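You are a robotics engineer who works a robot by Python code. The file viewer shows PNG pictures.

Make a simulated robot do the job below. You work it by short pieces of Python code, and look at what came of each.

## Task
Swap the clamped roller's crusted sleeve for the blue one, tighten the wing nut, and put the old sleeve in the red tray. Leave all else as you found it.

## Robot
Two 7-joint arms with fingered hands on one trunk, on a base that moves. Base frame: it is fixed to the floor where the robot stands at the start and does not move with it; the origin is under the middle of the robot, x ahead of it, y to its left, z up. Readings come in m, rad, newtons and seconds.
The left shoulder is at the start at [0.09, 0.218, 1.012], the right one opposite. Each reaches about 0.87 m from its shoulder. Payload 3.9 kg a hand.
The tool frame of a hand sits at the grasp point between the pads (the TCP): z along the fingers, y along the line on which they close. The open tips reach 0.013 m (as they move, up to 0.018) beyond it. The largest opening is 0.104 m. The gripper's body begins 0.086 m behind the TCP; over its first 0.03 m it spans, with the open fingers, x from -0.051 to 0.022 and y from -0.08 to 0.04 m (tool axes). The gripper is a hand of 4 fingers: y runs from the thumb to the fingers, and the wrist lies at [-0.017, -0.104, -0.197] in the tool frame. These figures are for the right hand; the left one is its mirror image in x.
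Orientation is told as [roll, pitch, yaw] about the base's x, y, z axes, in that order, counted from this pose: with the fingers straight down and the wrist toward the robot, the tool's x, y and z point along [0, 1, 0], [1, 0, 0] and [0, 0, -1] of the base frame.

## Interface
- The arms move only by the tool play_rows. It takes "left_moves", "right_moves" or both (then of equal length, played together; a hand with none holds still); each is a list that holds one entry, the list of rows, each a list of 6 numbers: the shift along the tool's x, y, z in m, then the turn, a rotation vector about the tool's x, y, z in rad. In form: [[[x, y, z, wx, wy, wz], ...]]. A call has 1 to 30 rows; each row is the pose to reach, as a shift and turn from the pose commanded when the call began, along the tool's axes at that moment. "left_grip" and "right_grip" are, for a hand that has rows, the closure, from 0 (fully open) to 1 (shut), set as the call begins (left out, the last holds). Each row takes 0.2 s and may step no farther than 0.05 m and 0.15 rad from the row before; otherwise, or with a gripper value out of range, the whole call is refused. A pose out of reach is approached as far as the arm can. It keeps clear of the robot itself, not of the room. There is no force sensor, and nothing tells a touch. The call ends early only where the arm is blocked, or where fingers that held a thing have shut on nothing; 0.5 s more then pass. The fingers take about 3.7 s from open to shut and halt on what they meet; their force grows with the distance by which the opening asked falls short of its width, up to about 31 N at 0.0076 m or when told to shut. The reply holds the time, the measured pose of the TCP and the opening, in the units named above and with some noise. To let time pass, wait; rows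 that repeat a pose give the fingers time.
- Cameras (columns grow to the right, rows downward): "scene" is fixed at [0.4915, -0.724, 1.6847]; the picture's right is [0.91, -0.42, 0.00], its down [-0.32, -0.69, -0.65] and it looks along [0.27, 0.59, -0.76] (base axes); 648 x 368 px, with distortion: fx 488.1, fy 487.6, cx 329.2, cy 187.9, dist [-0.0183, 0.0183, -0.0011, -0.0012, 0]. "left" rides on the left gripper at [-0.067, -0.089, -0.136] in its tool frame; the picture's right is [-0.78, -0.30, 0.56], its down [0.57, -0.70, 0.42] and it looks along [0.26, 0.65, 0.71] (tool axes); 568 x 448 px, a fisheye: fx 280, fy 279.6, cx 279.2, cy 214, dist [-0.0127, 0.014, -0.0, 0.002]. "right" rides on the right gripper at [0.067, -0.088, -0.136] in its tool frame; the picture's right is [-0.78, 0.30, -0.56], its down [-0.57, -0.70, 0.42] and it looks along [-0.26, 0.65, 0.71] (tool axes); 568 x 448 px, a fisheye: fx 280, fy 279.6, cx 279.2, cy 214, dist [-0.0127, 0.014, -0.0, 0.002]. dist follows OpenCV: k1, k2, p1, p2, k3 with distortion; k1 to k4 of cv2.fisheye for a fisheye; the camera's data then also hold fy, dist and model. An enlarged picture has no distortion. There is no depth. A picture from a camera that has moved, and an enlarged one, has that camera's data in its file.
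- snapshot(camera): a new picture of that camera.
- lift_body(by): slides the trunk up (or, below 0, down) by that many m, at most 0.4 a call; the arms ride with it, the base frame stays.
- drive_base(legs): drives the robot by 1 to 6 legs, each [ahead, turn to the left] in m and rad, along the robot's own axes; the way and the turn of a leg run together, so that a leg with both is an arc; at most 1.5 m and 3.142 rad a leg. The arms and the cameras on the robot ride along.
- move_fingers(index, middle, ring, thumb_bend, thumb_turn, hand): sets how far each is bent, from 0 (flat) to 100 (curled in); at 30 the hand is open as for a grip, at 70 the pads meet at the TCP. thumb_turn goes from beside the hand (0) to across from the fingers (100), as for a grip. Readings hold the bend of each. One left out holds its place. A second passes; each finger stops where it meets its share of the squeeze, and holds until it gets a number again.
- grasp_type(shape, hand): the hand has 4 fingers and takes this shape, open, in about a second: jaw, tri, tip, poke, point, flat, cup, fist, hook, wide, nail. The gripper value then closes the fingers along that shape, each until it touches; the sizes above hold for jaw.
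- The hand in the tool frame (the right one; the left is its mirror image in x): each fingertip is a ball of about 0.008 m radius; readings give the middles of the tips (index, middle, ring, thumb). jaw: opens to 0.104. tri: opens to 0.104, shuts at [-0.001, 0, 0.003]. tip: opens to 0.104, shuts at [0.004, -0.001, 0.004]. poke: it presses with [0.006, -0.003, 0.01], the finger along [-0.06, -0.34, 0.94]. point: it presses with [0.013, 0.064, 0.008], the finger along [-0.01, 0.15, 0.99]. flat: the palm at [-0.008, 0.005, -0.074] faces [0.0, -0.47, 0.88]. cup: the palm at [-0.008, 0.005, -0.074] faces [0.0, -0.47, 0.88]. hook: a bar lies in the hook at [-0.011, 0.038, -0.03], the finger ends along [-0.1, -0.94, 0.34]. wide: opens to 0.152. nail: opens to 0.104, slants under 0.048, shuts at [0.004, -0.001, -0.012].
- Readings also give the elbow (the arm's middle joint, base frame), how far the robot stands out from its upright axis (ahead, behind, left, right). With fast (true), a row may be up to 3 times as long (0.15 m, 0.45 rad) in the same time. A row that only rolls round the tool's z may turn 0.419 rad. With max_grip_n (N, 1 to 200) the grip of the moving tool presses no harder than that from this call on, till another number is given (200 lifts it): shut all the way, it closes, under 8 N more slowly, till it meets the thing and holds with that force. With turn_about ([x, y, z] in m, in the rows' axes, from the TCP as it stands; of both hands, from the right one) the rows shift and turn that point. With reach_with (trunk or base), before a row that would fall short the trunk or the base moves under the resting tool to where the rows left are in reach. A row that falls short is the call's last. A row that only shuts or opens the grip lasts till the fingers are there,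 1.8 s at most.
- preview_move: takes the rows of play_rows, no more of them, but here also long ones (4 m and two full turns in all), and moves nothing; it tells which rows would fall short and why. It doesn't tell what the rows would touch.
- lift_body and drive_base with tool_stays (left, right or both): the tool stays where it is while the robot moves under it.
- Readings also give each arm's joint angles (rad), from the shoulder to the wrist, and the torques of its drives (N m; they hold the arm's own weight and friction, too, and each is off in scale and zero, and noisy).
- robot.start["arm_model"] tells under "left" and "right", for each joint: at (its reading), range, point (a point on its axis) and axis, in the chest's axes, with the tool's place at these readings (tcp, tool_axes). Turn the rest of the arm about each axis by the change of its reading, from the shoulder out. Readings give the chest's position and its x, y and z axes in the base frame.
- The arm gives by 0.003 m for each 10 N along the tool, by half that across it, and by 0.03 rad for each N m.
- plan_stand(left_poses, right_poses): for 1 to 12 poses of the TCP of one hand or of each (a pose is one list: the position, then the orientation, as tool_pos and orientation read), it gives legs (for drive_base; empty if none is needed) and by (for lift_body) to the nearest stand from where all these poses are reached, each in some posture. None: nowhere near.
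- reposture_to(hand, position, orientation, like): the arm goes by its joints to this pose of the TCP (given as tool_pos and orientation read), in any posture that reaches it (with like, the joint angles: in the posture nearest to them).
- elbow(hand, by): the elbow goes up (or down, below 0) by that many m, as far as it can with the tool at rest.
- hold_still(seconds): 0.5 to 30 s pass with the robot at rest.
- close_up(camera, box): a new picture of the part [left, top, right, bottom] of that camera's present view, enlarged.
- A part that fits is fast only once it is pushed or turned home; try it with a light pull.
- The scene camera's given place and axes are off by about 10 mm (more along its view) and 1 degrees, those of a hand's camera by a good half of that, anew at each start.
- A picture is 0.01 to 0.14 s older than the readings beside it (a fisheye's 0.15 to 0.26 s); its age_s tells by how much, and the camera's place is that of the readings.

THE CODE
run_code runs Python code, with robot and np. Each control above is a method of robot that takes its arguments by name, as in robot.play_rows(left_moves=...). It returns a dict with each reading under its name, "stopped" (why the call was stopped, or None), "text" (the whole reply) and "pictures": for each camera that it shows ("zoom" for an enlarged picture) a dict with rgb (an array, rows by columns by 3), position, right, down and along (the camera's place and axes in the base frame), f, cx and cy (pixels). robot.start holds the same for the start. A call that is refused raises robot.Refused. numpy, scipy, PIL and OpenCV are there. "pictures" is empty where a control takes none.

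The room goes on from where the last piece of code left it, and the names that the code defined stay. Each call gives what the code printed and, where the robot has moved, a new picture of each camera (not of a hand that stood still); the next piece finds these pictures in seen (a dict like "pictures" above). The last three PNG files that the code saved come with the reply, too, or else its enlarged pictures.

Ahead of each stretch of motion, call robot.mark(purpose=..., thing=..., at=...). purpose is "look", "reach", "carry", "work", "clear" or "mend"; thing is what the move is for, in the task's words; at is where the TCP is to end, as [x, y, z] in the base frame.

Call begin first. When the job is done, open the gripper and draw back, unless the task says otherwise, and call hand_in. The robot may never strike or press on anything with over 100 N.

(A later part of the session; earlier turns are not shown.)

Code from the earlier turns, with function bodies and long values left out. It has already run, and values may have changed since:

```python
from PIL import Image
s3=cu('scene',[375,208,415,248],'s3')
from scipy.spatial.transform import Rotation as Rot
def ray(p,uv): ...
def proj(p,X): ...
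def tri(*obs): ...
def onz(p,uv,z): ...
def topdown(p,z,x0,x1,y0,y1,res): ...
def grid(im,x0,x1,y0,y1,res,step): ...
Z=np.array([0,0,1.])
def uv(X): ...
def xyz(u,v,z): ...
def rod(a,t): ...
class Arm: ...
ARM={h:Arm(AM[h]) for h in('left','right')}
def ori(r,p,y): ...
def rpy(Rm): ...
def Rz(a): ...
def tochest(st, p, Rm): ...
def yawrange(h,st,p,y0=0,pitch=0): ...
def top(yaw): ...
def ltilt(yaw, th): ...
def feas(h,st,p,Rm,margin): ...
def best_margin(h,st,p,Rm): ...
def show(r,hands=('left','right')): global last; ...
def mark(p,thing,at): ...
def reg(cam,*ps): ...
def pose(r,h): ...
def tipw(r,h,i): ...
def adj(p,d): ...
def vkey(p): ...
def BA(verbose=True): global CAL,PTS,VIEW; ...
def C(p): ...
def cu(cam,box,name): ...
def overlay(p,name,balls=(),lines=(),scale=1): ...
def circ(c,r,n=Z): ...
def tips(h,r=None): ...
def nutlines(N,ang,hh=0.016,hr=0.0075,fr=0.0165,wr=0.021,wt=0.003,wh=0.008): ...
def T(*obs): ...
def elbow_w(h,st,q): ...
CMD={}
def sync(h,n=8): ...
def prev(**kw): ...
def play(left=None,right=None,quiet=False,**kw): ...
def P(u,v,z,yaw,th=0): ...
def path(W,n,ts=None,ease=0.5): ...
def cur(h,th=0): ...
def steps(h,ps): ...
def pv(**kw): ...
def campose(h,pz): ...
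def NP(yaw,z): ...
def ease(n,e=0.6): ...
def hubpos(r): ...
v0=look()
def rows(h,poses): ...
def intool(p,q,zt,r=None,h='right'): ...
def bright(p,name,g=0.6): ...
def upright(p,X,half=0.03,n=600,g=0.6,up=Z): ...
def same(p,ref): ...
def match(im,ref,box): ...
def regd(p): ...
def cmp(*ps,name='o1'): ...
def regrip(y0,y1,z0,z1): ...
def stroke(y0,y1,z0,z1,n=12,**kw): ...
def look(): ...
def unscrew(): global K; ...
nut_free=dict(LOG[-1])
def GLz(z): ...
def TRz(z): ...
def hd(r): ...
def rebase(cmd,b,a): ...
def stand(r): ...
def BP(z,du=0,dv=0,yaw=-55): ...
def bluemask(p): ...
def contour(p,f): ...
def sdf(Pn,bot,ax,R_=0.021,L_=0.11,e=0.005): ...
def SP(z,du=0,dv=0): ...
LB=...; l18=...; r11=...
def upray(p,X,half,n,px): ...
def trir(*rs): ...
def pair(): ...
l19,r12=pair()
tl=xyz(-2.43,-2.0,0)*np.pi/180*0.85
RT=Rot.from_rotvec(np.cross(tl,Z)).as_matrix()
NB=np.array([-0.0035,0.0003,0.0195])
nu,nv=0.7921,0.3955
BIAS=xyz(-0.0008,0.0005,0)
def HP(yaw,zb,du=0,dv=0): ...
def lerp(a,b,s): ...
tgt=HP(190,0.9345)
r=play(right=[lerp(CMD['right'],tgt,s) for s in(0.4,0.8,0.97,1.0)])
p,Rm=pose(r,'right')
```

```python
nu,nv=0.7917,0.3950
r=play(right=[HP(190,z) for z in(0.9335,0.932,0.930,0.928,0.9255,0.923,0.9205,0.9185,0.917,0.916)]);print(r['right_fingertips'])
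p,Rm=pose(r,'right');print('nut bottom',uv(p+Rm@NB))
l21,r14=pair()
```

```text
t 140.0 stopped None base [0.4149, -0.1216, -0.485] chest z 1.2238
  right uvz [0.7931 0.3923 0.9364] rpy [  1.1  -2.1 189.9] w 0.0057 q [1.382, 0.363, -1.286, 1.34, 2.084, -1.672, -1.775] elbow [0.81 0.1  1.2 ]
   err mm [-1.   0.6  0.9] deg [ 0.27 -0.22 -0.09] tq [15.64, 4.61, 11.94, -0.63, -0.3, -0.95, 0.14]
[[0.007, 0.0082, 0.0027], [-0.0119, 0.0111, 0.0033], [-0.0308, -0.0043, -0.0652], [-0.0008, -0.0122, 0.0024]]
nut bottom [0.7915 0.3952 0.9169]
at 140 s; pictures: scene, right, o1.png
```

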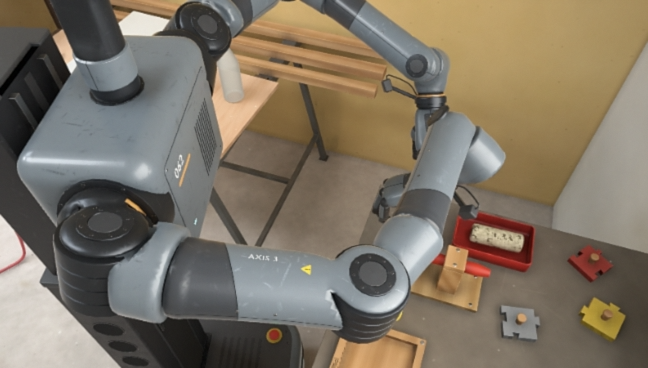

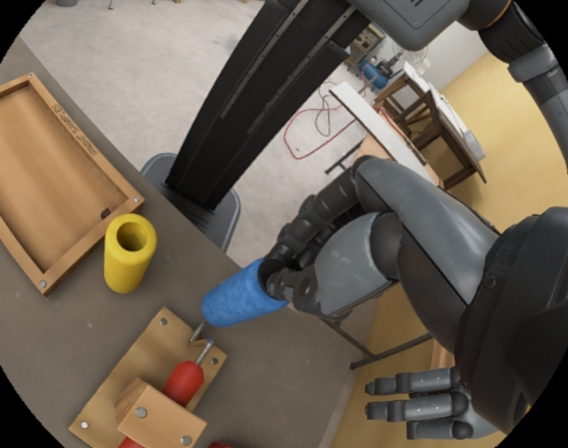

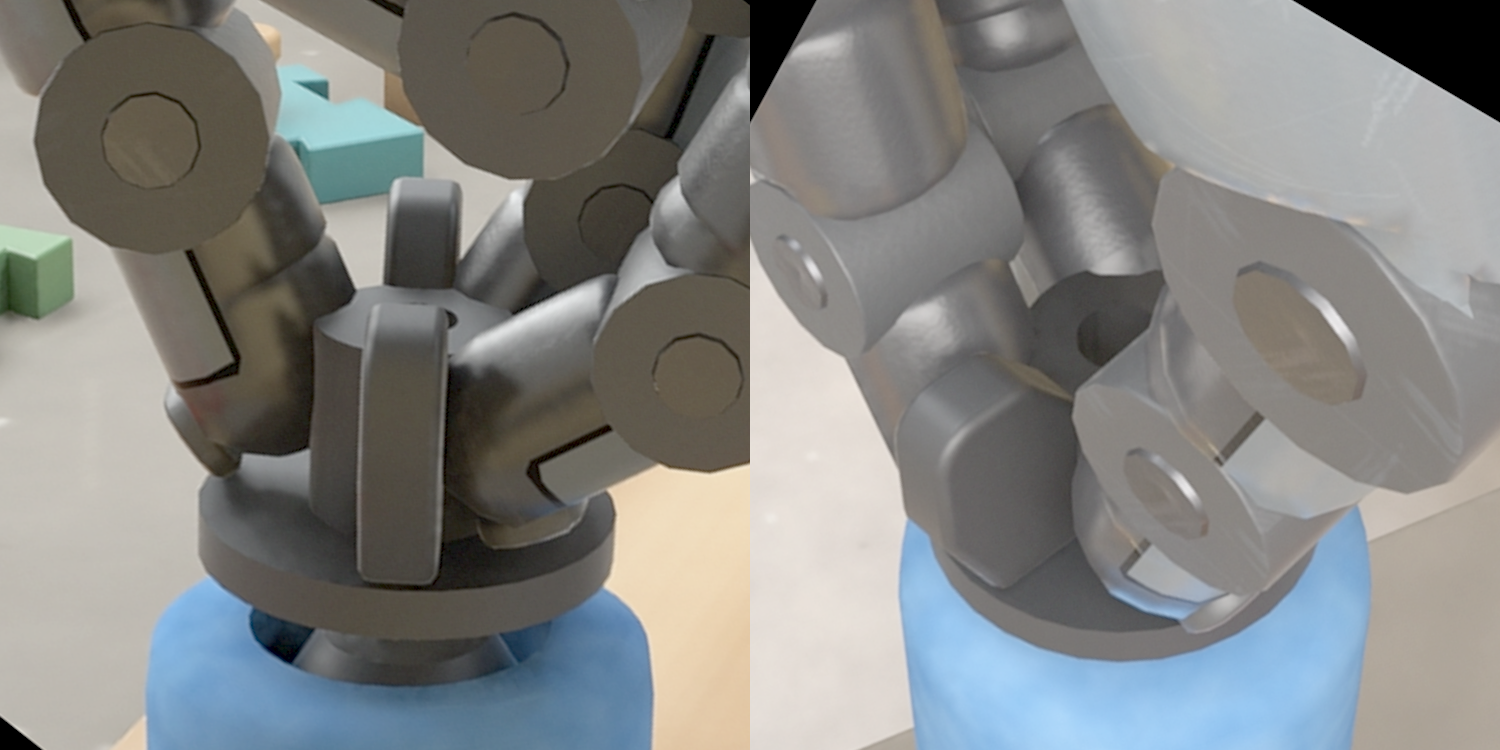

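```python
mark('work','wing nut',HP(10,0.914)[0])
s=ease(22,0.1)
ps=[HP(190,0.9145)]+[HP(190-170*x,0.9142-0.0005*x) for x in s]+[HP(13,0.9137),HP(10,0.9137)]
print(steps('right',ps))
r=play(right=ps);print(r['right_fingertips'])
p,Rm=pose(r,'right');print('nut bottom',uv(p+Rm@NB))
def pair():
    a=cu('left',LB,'o1');b=cu('right',[225,220,335,330],'o1')
    im=np.hstack([upright(same(a,l19),PTS['tip']-0.007*Z,0.03,600,0.55),upright(b,PTS['tip']-0.007*Z,0.03,600,0.5)])
    Image.fromarray(im).save('o1.png');return a,b
w1=pair()
```

```text
(np.float64(0.0015000000000000568), 0.14817038869687177)
t 145.3 stopped None base [0.4149, -0.1216, -0.485] chest z 1.2254
  right uvz [0.79   0.3981 0.9355] rpy [ 1.7 -2.5 10.1] w 0.0064 q [1.031, 0.496, -1.421, 2.112, 0.382, -1.759, 1.857] elbow [0.79 0.02 1.1 ]
   err mm [-0.9  0.8  2.3] deg [ 0.37 -0.13  0.14] tq [10.83, 2.24, 10.32, 1.36, -0.97, -1.06, -0.16]
[[0.0073, 0.008, 0.0037], [-0.0119, 0.0111, 0.0033], [-0.0308, -0.0043, -0.0652], [0.0009, -0.0107, 0.0027]]
nut bottom [0.7916 0.3954 0.9159]
at 145 s; pictures: scene, right, o1.png
```

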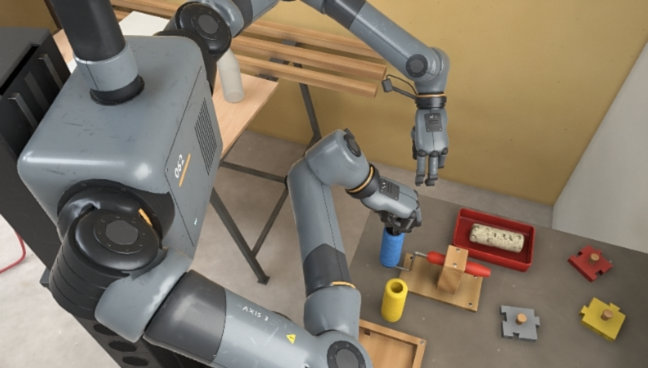

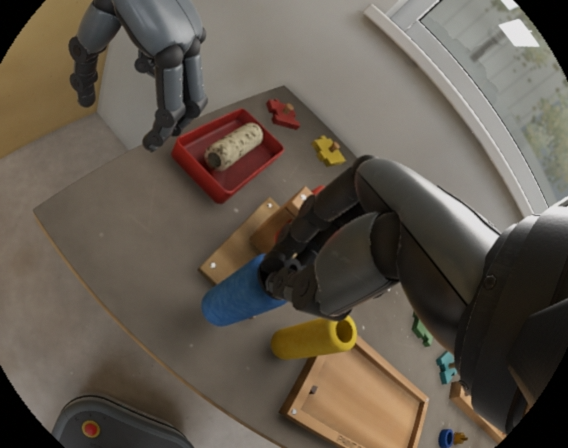

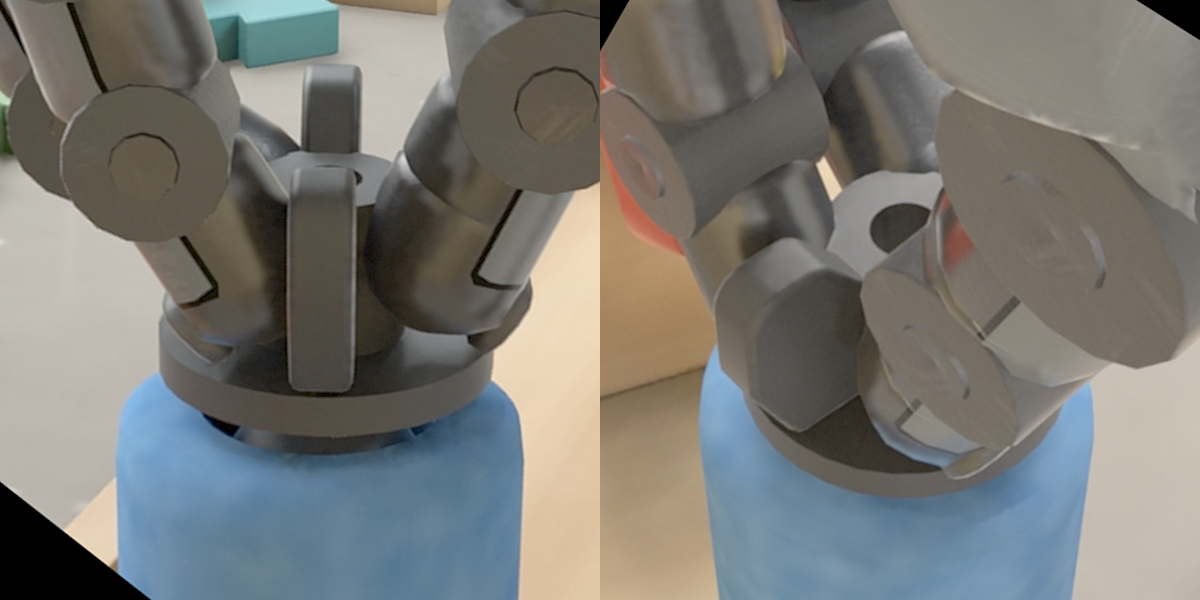

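```python
nu,nv=0.7918,0.3953;BIAS=xyz(-0.0004,0.0002,0)
s=np.r_[0.004,0.012,0.025,0.045,0.08,0.14,0.22,0.33,0.45,0.57,0.69,0.80,0.90,0.97,1.0]
ps=[lerp(HP(10+183*x,0.9145),NP(10+183*x,0.935),min(1,(i+1)/5)) for i,x in enumerate(s)]
r=play(right=ps,right_grip=0.52)
w2=pair()
def ul(a): return upright(same(a,l19),PTS['tip']-0.007*Z,0.03,600,0.55)
Image.fromarray(np.hstack([ul(w1[0]),ul(w2[0])])).save('o2.png')
```

```text
t 148.7 stopped None base [0.4149, -0.1216, -0.485] chest z 1.227
  right uvz [0.7936 0.3927 0.9361] rpy [ -0.2  -0.1 193.2] w 0.0487 q [1.372, 0.368, -1.279, 1.381, 2.039, -1.67, -1.805] elbow [0.81 0.1  1.19]
   err mm [-0.1  0.3  1.1] deg [0.2  0.16 0.15] tq [16.08, 3.14, 12.51, 0.0, -0.13, -0.28, 0.02]
at 149 s; pictures: scene, right, o1.png, o2.png
```

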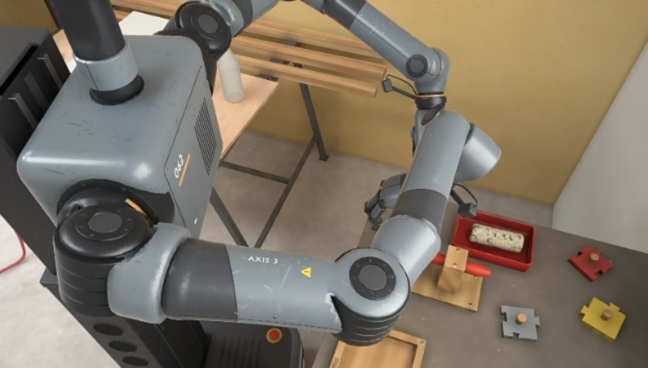

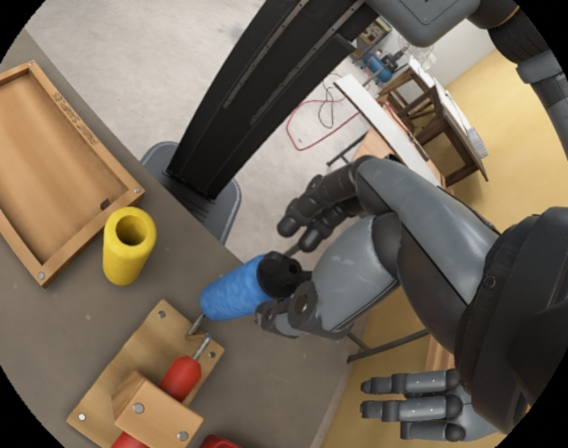

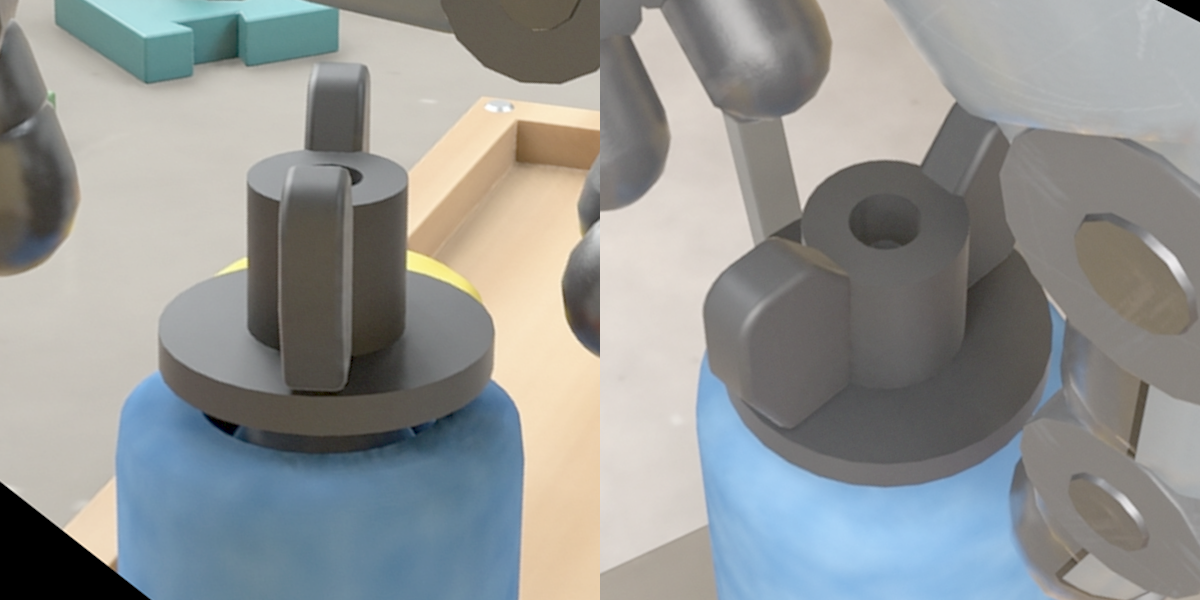

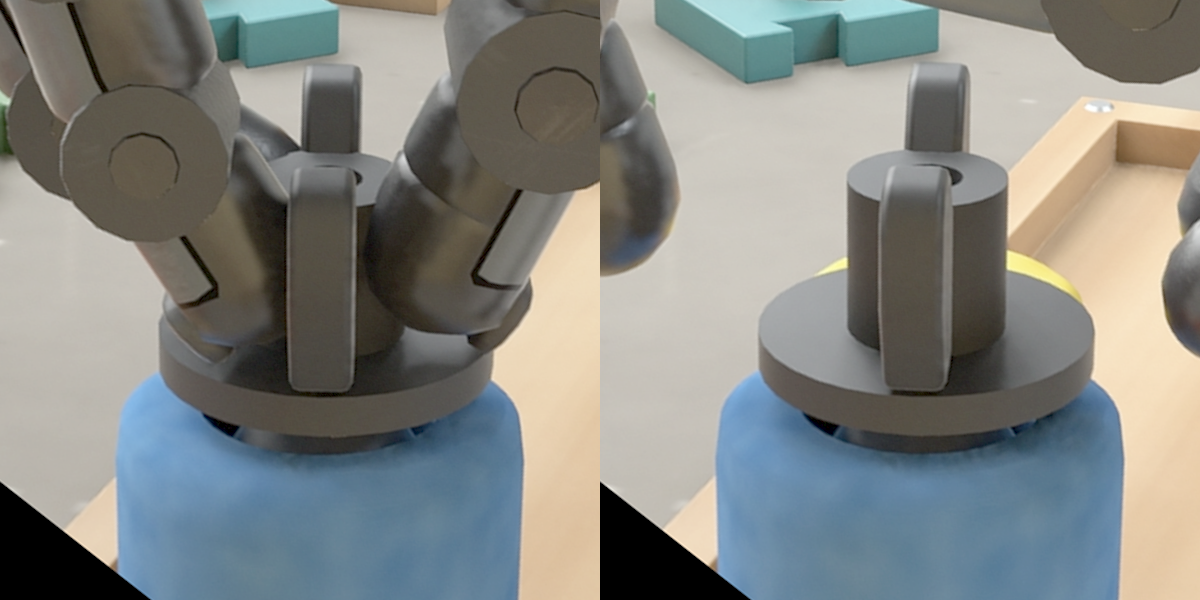

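```python
def screw(y0,y1,z0,z1,n=12,**kw):
    s=ease(n,0.6)
    return play(right=[NP(y0,z0)]+[NP(y0+(y1-y0)*x,z0+(z1-z0)*min(1,(i+1)/3)) for i,x in enumerate(s)],right_grip=1.0,**kw)
r=screw(193,13,0.935,0.933,max_grip_n=200);print(r['right_fingertips'])
def chk(ref):
    w=pair();im=np.hstack([ul(ref[0]),ul(w[0])])
    for y in(436,454):im[y,::5]=(0,255,0)
    Image.fromarray(im).save('o1.png');return w
w3=chk(w2)
```

```text
t 153.8 stopped None base [0.4149, -0.1216, -0.485] chest z 1.2272
  right uvz [0.79   0.3992 0.9359] rpy [ 0.5 -0.5 13.2] w 0.0046 q [1.042, 0.504, -1.407, 2.105, 0.431, -1.726, 1.794] elbow [0.79 0.02 1.11]
   err mm [-0.8  1.4  2.9] deg [ 0.61 -0.33  0.19] tq [11.02, -0.17, 10.94, 2.48, -0.68, 0.01, -0.02]
[[0.0063, 0.0063, 0.0029], [-0.0109, 0.0114, 0.0043], [-0.03, -0.0054, -0.0639], [-0.0002, -0.0121, 0.0017]]
at 154 s; pictures: scene, right, o1.png
```

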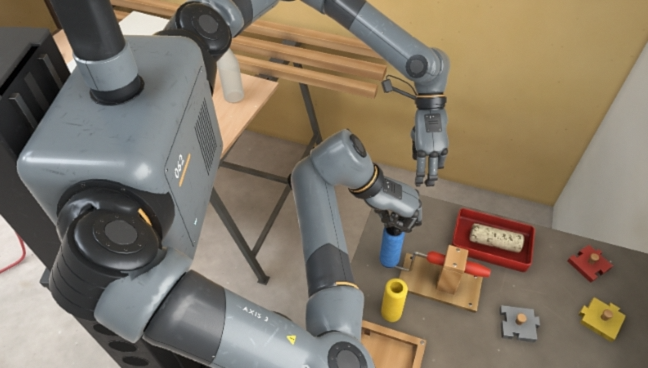

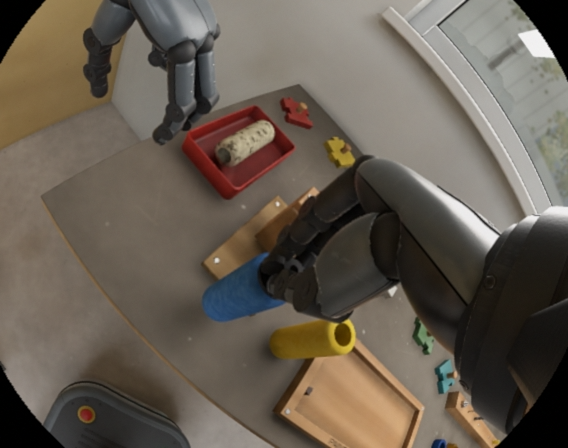

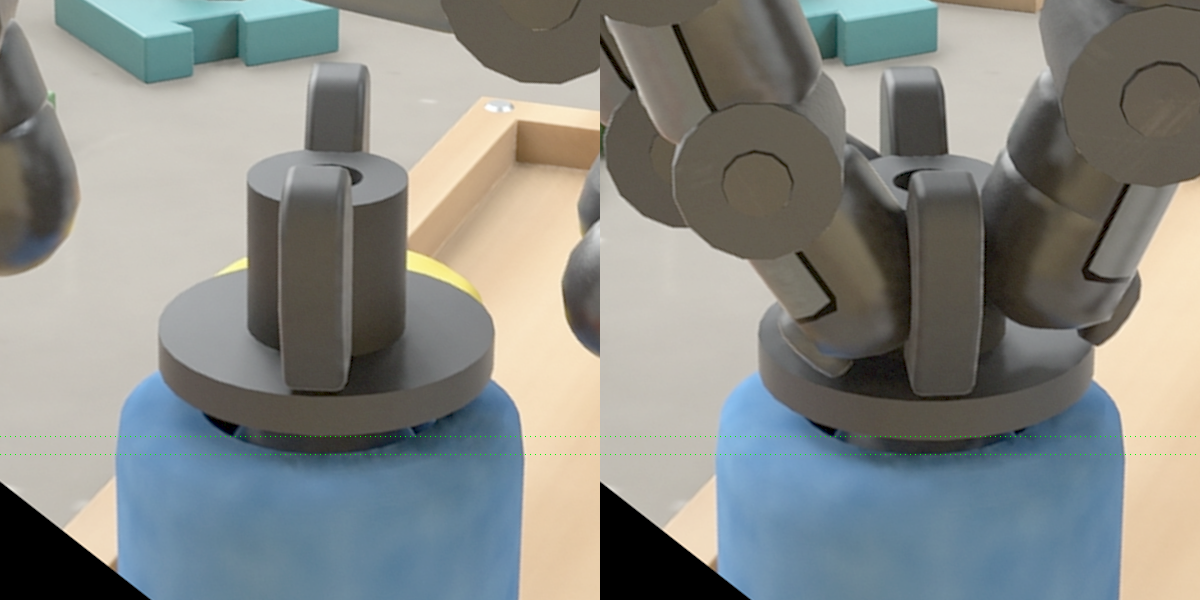

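```python
zc=0.9345
for i in range(4):
    r=regrip(13,193,zc,zc-0.0003)
    if r['stopped']:break
    r=screw(193,13,zc,zc-0.0008);print(r['right_fingertips']);zc-=0.0005
    if r['stopped'] or abs(r['right_joint torques'][6])>0.35:break
w4=chk(w2)
```

```text
t 157.4 stopped None base [0.4149, -0.1216, -0.485] chest z 1.2274
  right uvz [0.7931 0.3935 0.9367] rpy [ -0.2   0.  193.3] w 0.0497 q [1.391, 0.372, -1.3, 1.381, 2.056, -1.655, -1.813] elbow [0.81 0.1  1.2 ]
   err mm [-0.5  1.2  2.5] deg [0.17 0.04 0.33] tq [15.84, 3.85, 12.53, -0.36, -0.15, -0.34, 0.04]
t 162.4 stopped None base [0.4149, -0.1216, -0.485] chest z 1.2256
  right uvz [0.7897 0.4006 0.9352] rpy [ 0.5 -0.2 13. ] w 0.0034 q [1.073, 0.511, -1.422, 2.107, 0.463, -1.714, 1.822] elbow [0.79 0.02 1.12]
   err mm [-1.   2.8  1.5] deg [ 0.55 -0.11 -0.04] tq [12.22, 2.67, 11.61, 1.67, -1.31, -1.61, -0.2]
[[0.0071, 0.0042, 0.0034], [-0.0108, 0.0109, 0.0046], [-0.0296, -0.0034, -0.0654], [0.0004, -0.0122, 0.0013]]
t 165.9 stopped None base [0.4149, -0.1216, -0.485] chest z 1.2259
  right uvz [0.7936 0.3939 0.9359] rpy [ -0.5   0.  193. ] w 0.0498 q [1.407, 0.379, -1.319, 1.381, 2.08, -1.639, -1.824] elbow [0.81 0.1  1.2 ]
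   err mm [-0.   1.5  2.2] deg [0.45 0.1  0.04] tq [15.79, 3.35, 12.76, -0.1, -0.1, -0.35, 0.0]
t 171.3 stopped None base [0.4149, -0.1216, -0.485] chest z 1.2252
  right uvz [0.79   0.3998 0.9349] rpy [ 0.5 -0.1 12.7] w 0.0067 q [1.141, 0.529, -1.47, 2.115, 0.511, -1.691, 1.881] elbow [0.8  0.03 1.13]
   err mm [-0.8  2.   1.7] deg [ 0.47 -0.01 -0.33] tq [13.58, 3.98, 13.96, 0.85, -1.96, -1.66, -0.08]
[[0.0071, 0.0047, 0.0016], [-0.011, 0.0132, 0.0033], [-0.0296, -0.0045, -0.0648], [-0.0002, -0.01, 0.0019]]
t 174.8 stopped None base [0.4149, -0.1216, -0.485] chest z 1.2257
  right uvz [0.7934 0.3942 0.9338] rpy [ -0.3  -0.3 193.2] w 0.0495 q [1.426, 0.375, -1.346, 1.367, 2.101, -1.628, -1.836] elbow [0.81 0.1  1.21]
   err mm [-0.3  1.8  0.6] deg [0.27 0.36 0.15] tq [16.05, 3.41, 12.37, -0.63, -0.14, -0.39, 0.03]
t 180.5 stopped None base [0.4149, -0.1217, -0.485] chest z 1.2256
  right uvz [0.7894 0.4001 0.9343] rpy [ 0.3 -0.2 12.8] w 0.006 q [1.203, 0.545, -1.517, 2.122, 0.552, -1.655, 1.929] elbow [0.81 0.03 1.15]
   err mm [-1.3  2.2  1.6] deg [ 0.39 -0.15 -0.21] tq [12.05, 4.51, 11.59, 0.98, -1.02, -1.95, -0.27]
[[0.0069, 0.0047, 0.0024], [-0.0114, 0.013, 0.0023], [-0.0297, -0.004, -0.0645], [-0.0003, -0.0099, 0.0019]]
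t 184.1 stopped None base [0.4149, -0.1216, -0.485] chest z 1.2273
  right uvz [0.7932 0.3947 0.9331] rpy [ -0.4   0.1 193.3] w 0.0502 q [1.424, 0.375, -1.349, 1.37, 2.1, -1.623, -1.838] elbow [0.81 0.1  1.21]
   err mm [-0.5  2.3  0.4] deg [0.4  0.04 0.27] tq [15.99, 3.73, 12.35, -0.27, -0.14, -0.36, 0.04]
t 189.3 stopped None base [0.4149, -0.1217, -0.485] chest z 1.2257
  right uvz [0.7892 0.4022 0.9327] rpy [ 0.3 -0.2 13.1] w 0.0034 q [1.169, 0.538, -1.496, 2.119, 0.529, -1.669, 1.899] elbow [0.8  0.02 1.15]
   err mm [-1.6  4.4  0.5] deg [ 0.33 -0.16  0.07] tq [13.56, 4.67, 13.52, 0.48, -2.14, -1.75, -0.12]
[[0.0069, 0.0029, 0.0047], [-0.0103, 0.011, 0.0033], [-0.0309, -0.0055, -0.064], [-0.0005, -0.0111, 0.0014]]
at 189 s; pictures: scene, o1.png
```

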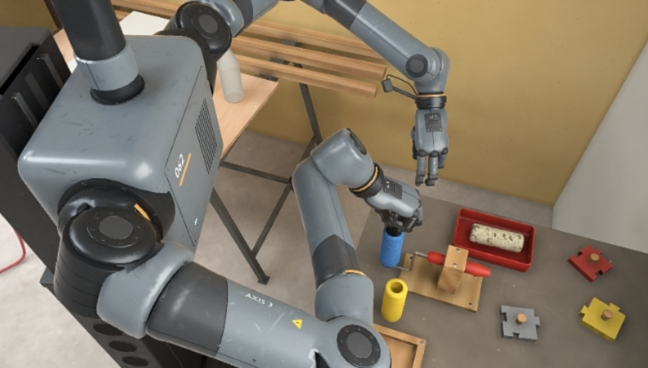

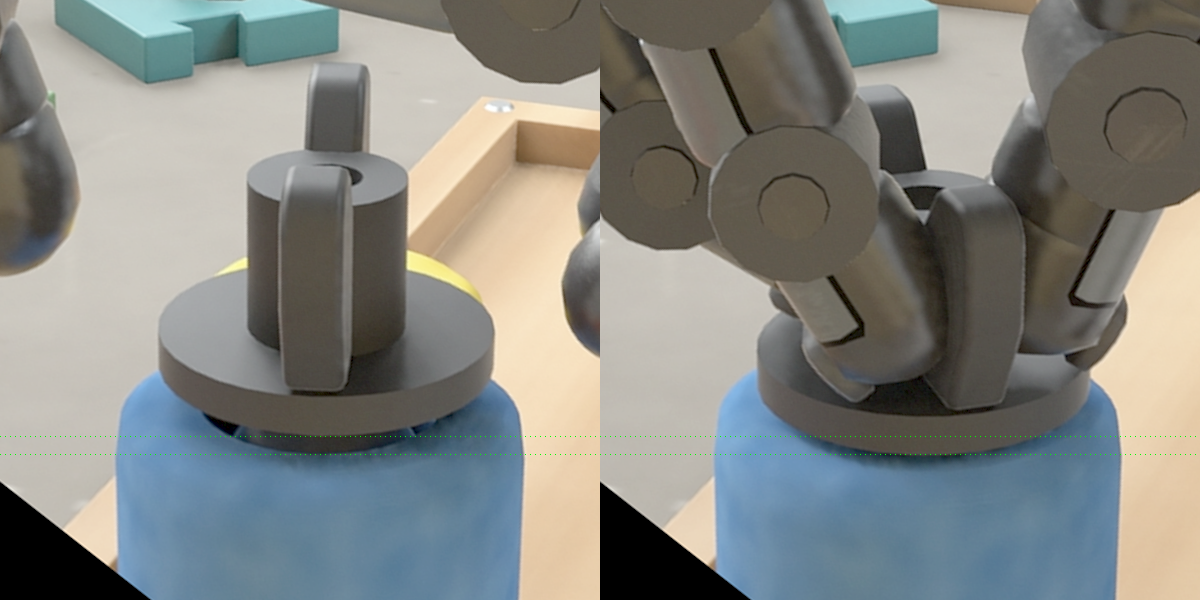

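```python
nu,nv=0.7914,0.3963;HUB=np.array([-0.0035,0.0008,0])
res=pv(right=[NP(y,0.932) for y in range(30,211,20)]);print(res)
if isinstance(res,str):
    r=regrip(13,210,0.9325,0.932)
    w5=pair()
    r=screw(210,10,0.9325,0.9318,n=13);print(r['right_fingertips'])
    w6=chk(w5)
    c=cu('scene',[375,208,415,248],'vs');Image.fromarray(np.hstack([s3['rgb'][:,150:500],c['rgb'][:,150:500]])).resize((1400,744)).save('vs.png')
```

```text
every row is in reach
right fingertips at the last pose, as now bent (base frame
t 193.0 stopped None base [0.4149, -0.1216, -0.485] chest z 1.2258
  right uvz [0.7929 0.3942 0.9329] rpy [ -0.4  -0.2 210.3] w 0.0507 q [1.454, 0.281, -1.365, 1.295, 2.051, -1.77, -2.07] elbow [0.79 0.13 1.21]
   err mm [-1.4  0.8  0.9] deg [0.23 0.4  0.29] tq [15.99, 4.41, 11.99, -0.38, -0.23, -0.49, -0.01]
Traceback (most recent call last):
  File "code63", line 7, in <module>
    r=screw(210,10,0.9325,0.9318,n=13);print(r['right_fingertips'])
  File "code61", line 4, in screw
    return play(right=[NP(y0,z0)]+[NP(y0+(y1-y0)*x,z0+(z1-z0)*min(1,(i+1)/3)) for i,x in enumerate(s)],right_grip=1.0,**kw)
  File "code16", line 25, in play
    r=robot.play_rows(**a,**kw)
Refused: row 8 steps farther than a row can; nothing moved
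at 193 s; pictures: scene, right, o1.png
```

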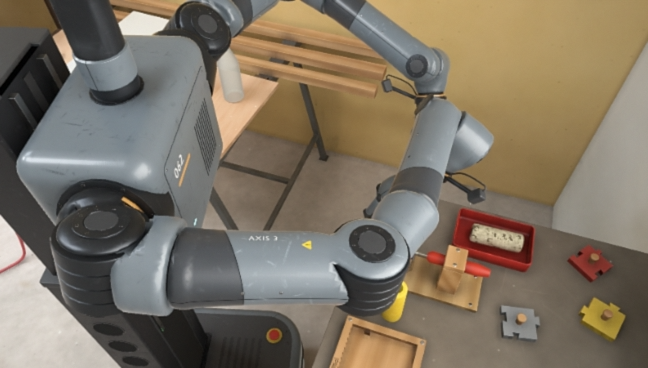

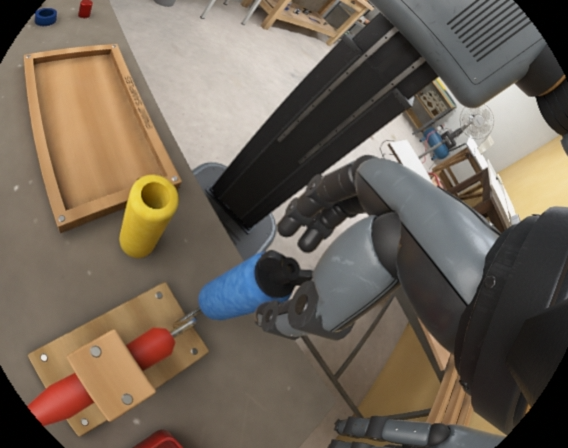

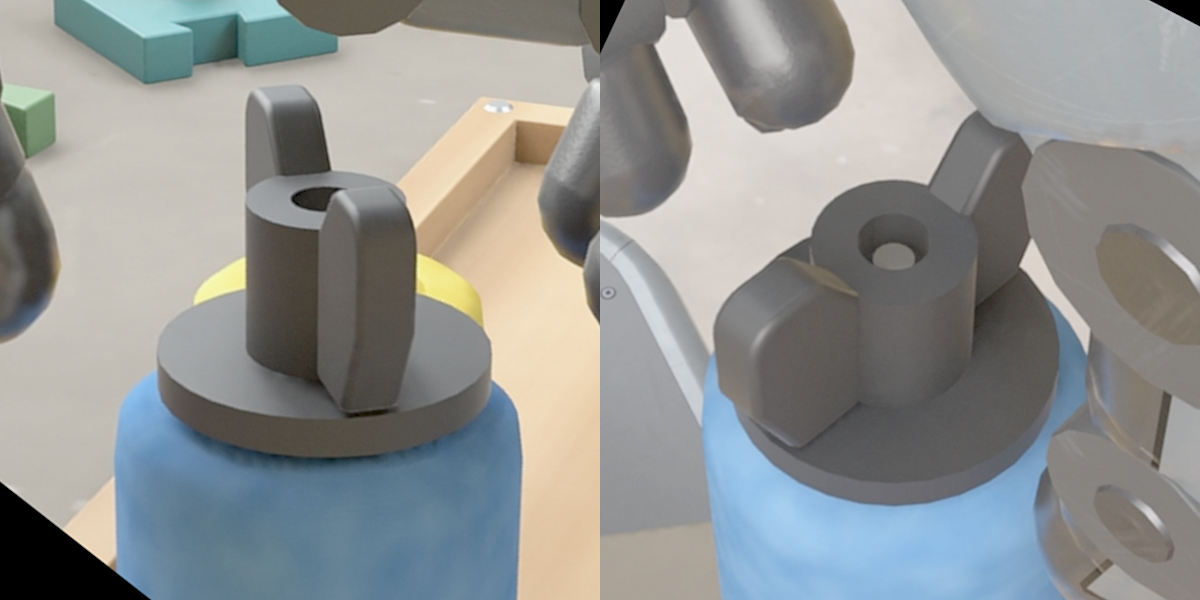

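```python
r=screw(210,10,0.9325,0.9318,n=15);print(r['right_fingertips'])
w6=chk(w5)
def scmp():
    c=cu('scene',[375,208,415,248],'vs');Image.fromarray((255*(np.hstack([s3['rgb'][:,150:500],c['rgb'][:,150:500]])/255.)**0.6).astype(np.uint8)).resize((1400,744),Image.BICUBIC).save('vs.png');return c
c=scmp()
def rcmp(*ps): Image.fromarray(np.hstack([upright(p,PTS['tip']-0.003*Z,0.024,480,0.5) for p in ps])).save('o2.png')
rcmp(v0[1],w5[1],w6[1])
```

```text
t 199.0 stopped None base [0.4149, -0.1217, -0.485] chest z 1.2257
  right uvz [0.79   0.4012 0.9325] rpy [ 0.1 -0.5 10.2] w 0.0059 q [1.239, 0.534, -1.541, 2.114, 0.583, -1.672, 1.99] elbow [0.81 0.03 1.16]
   err mm [-0.4  1.8  0.7] deg [ 0.19 -0.43  0.15] tq [13.19, -0.08, 14.11, 2.38, -1.61, 0.47, 0.12]
[[0.0069, 0.007, 0.0035], [-0.0105, 0.011, 0.0038], [-0.0303, -0.0052, -0.0636], [-0.0017, -0.0123, 0.002]]
at 199 s; pictures: scene, right, o1.png, vs.png, o2.png
```

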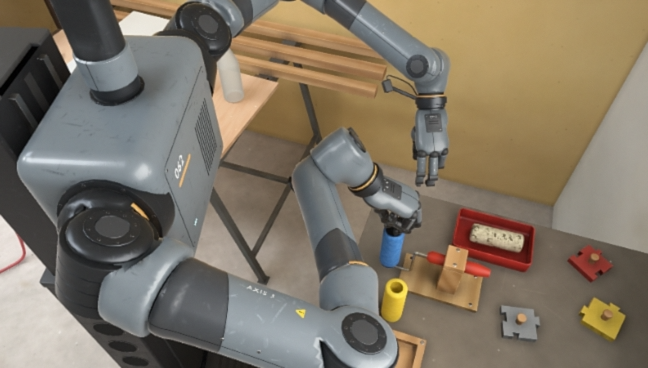

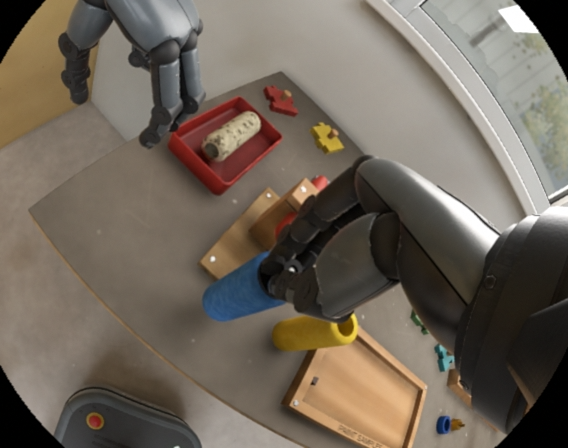

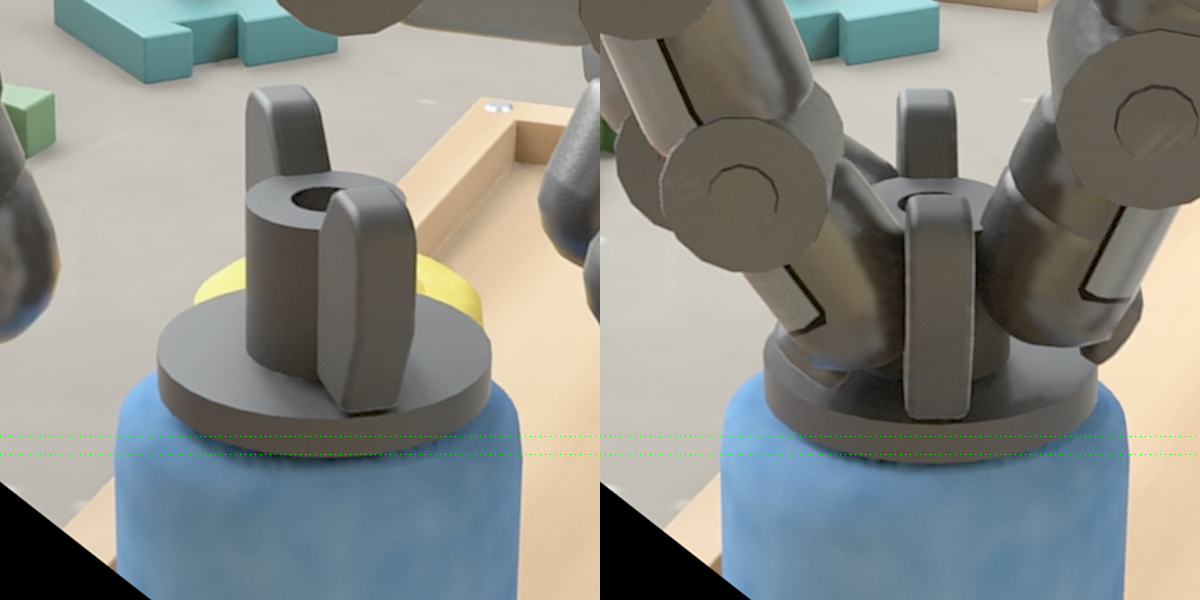

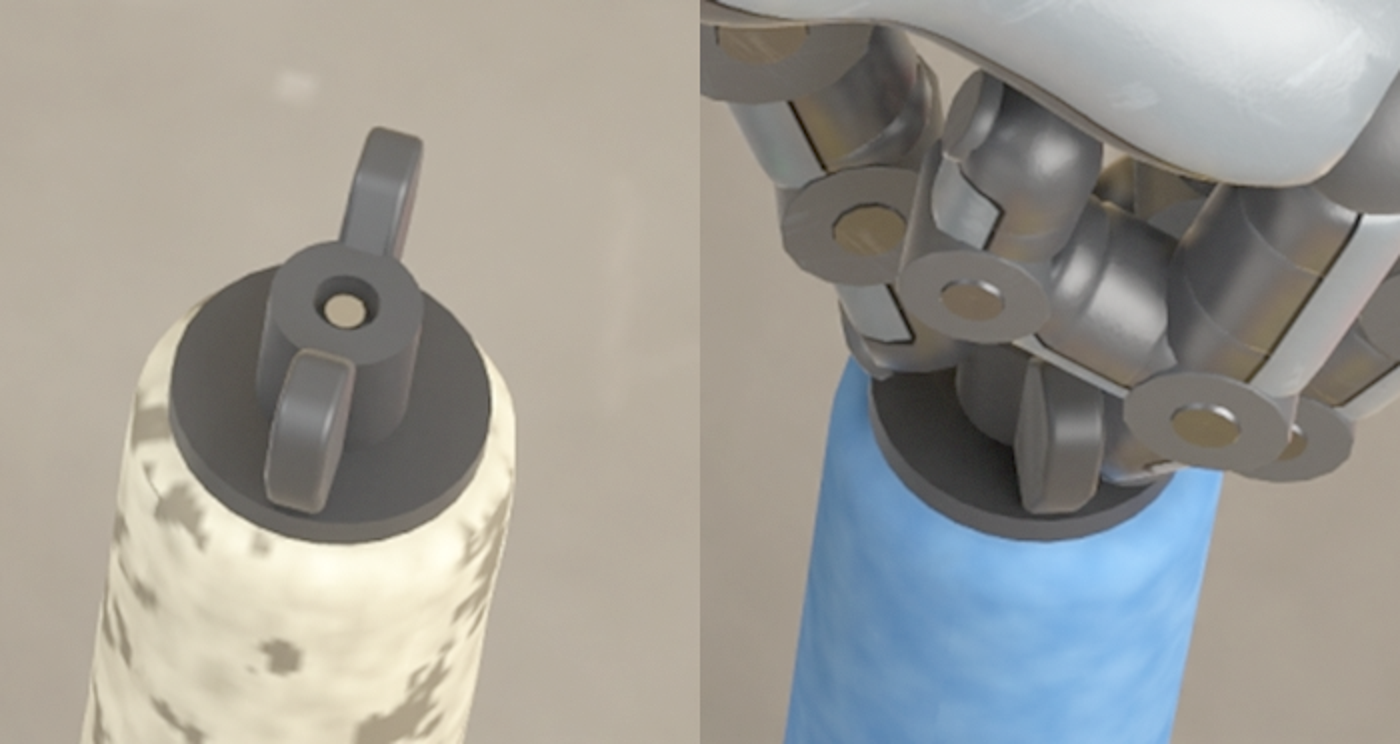

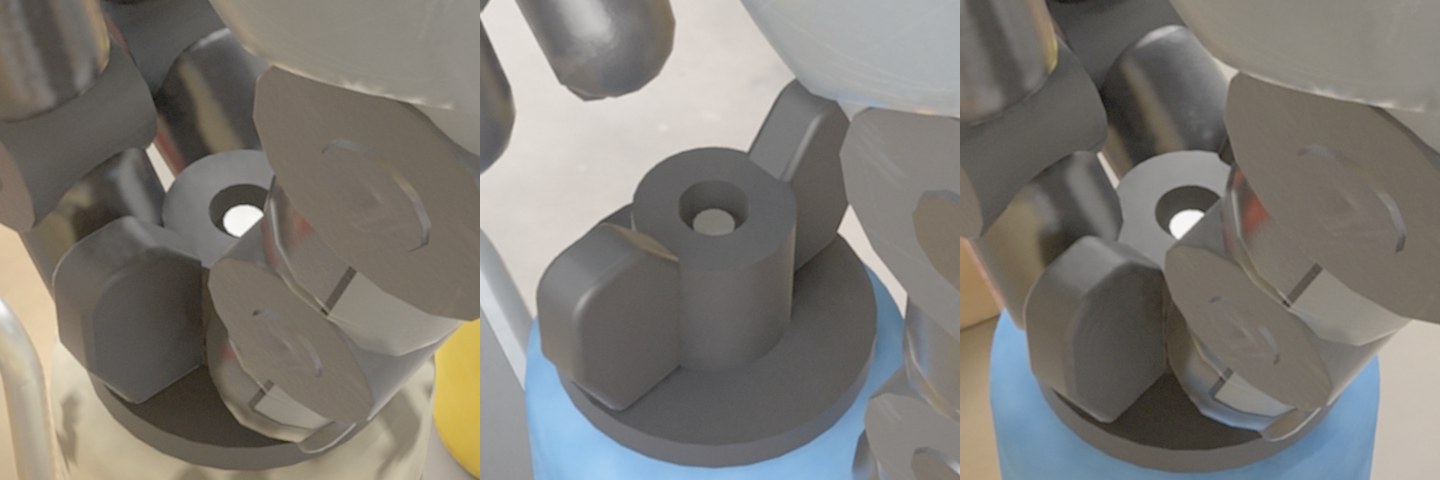

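```python
r=regrip(10,200,0.932,0.9313)
r=screw(200,5,0.9318,0.9312,n=15);print(r['right_fingertips'])
w7=chk(w6);c=scmp();rcmp(v0[1],w6[1],w7[1])
print(pv(right=[NP(y,0.931) for y in range(-5,-61,-10)]))
```

```text
t 202.8 stopped None base [0.4149, -0.1216, -0.485] chest z 1.2236
  right uvz [0.7937 0.3943 0.9319] rpy [ -0.3  -0.2 200.1] w 0.0496 q [1.48, 0.342, -1.405, 1.335, 2.136, -1.655, -1.951] elbow [0.8  0.11 1.22]
   err mm [-0.1  1.2  0.6] deg [0.24 0.33 0.09] tq [16.07, 3.76, 12.62, -1.15, -0.18, -0.43, 0.04]
t 208.5 stopped None base [0.4149, -0.1217, -0.483] chest z 1.2253
  right uvz [0.7906 0.4013 0.9324] rpy [ 0.6 -0.2  5.4] w 0.0035 q [1.274, 0.51, -1.555, 2.094, 0.639, -1.702, 2.086] elbow [0.81 0.05 1.17]
   err mm [-0.1  1.8  1.2] deg [ 0.64 -0.11  0.4 ] tq [12.26, 1.18, 12.27, 1.43, -0.93, -0.51, 0.11]
[[0.0068, 0.0045, 0.0028], [-0.0111, 0.012, 0.0051], [-0.0298, -0.0049, -0.0639], [0.0, -0.0106, 0.0021]]
every row is in reach
right fingertips at the last pose, as now bent (base frame
at 209 s; pictures: scene, right, o1.png, vs.png, o2.png
```

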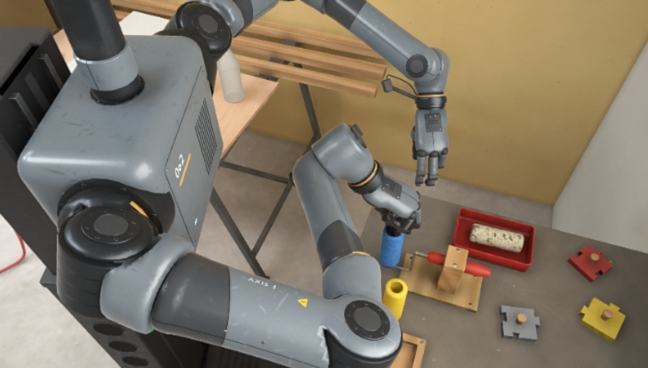

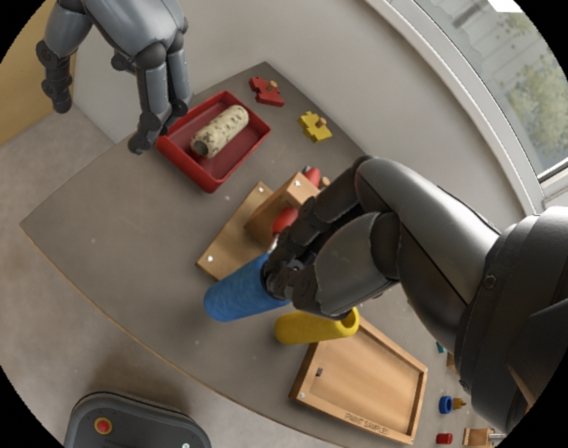

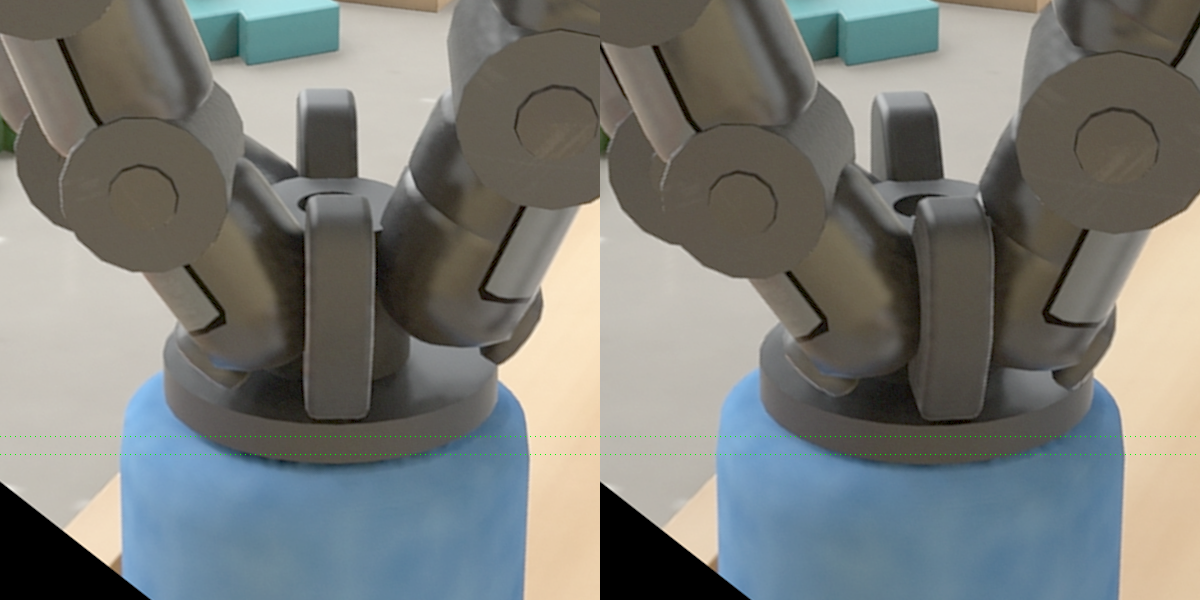

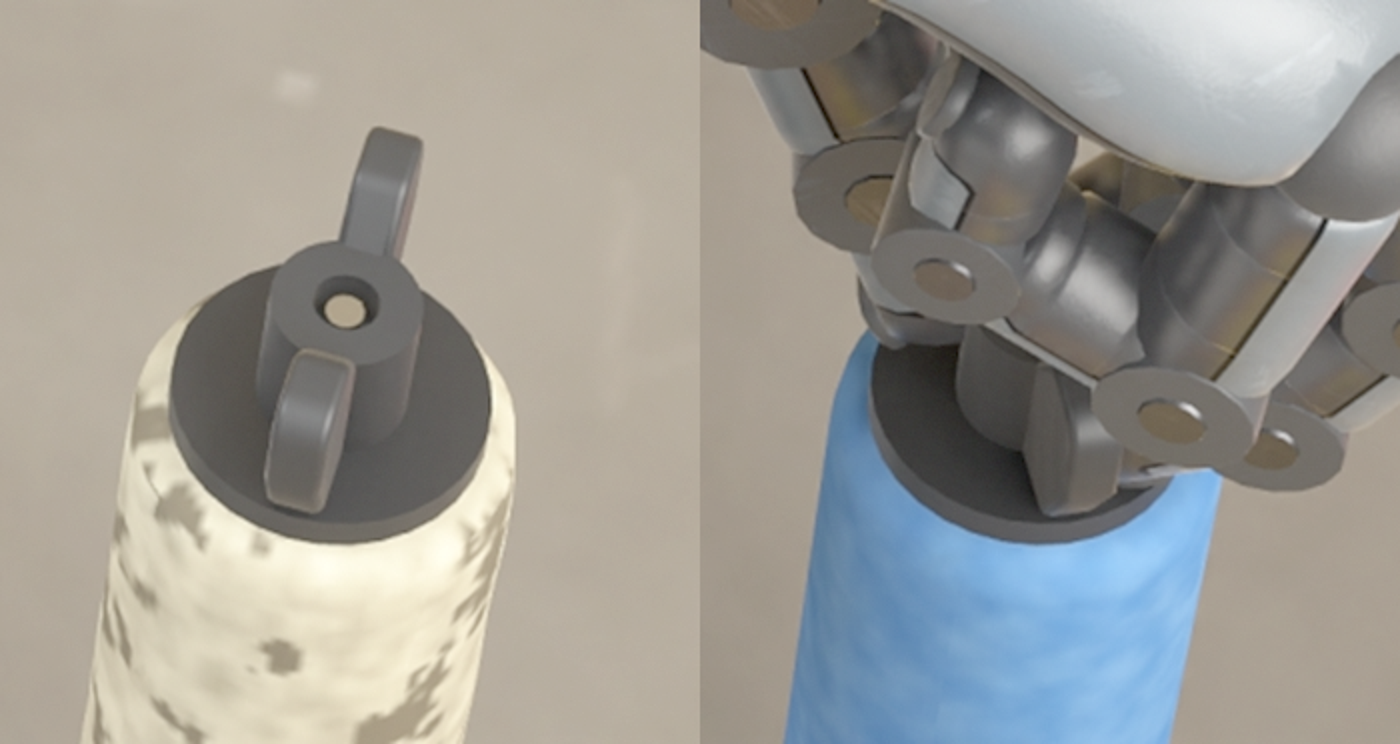

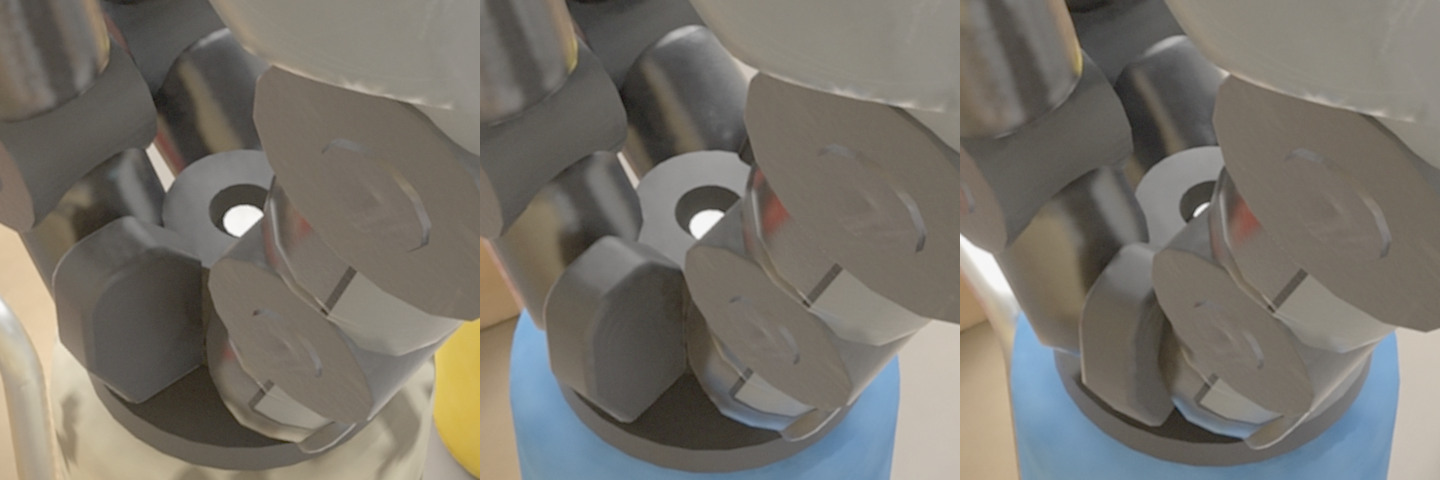

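```python
def wrench(r,ref,h='right'):
    q=np.array(r[h+'_joint angles']);p,Rm,ps,axs=ARM[h].fk(q,True)
    J=np.vstack([np.cross(axs,p-ps).T,axs.T]);d=np.array(r[h+'_joint torques'])-np.array(ref[h+'_joint torques'])
    Wt=np.diag(1/np.array([.5,.5,.5,.4,.1,.1,.05]));w=np.linalg.lstsq(Wt@J.T,Wt@d,rcond=None)[0];M=Rz(hd(r));return uv(M@w[:3]),uv(M@w[3:])
ref=last
HUB=np.array([-0.0045,0.0008,0])
mark('work','wing nut',NP(-20,0.9312)[0])
r=play(right=[NP(5-25*x,0.9314) for x in ease(7,0.7)]);print(r['right_fingertips'],wrench(r,ref))
w8=chk(w7);c=scmp();rcmp(v0[1],w7[1],w8[1])
```

```text
t 210.4 stopped None base [0.4149, -0.1217, -0.485] chest z 1.2253
  right uvz [0.7924 0.4026 0.9312] rpy [  0.2  -0.2 -19.3] w 0.0039 q [1.41, 0.375, -1.574, 1.951, 0.942, -1.855, 2.505] elbow [0.8  0.1  1.19]
   err mm [-0.2  2.  -0.2] deg [ 0.08 -0.27  0.7 ] tq [12.28, 2.88, 12.04, 0.6, -0.07, -1.12, 0.23]
[[0.0066, 0.0016, 0.001], [-0.0107, 0.0149, 0.0049], [-0.0298, -0.0049, -0.0639], [-0.0033, -0.0111, 0.0012]] (array([ 1.521 , -1.8368,  2.0635]), array([-0.3834,  0.8922, -0.6342]))
at 210 s; pictures: scene, right, o1.png, vs.png, o2.png
```

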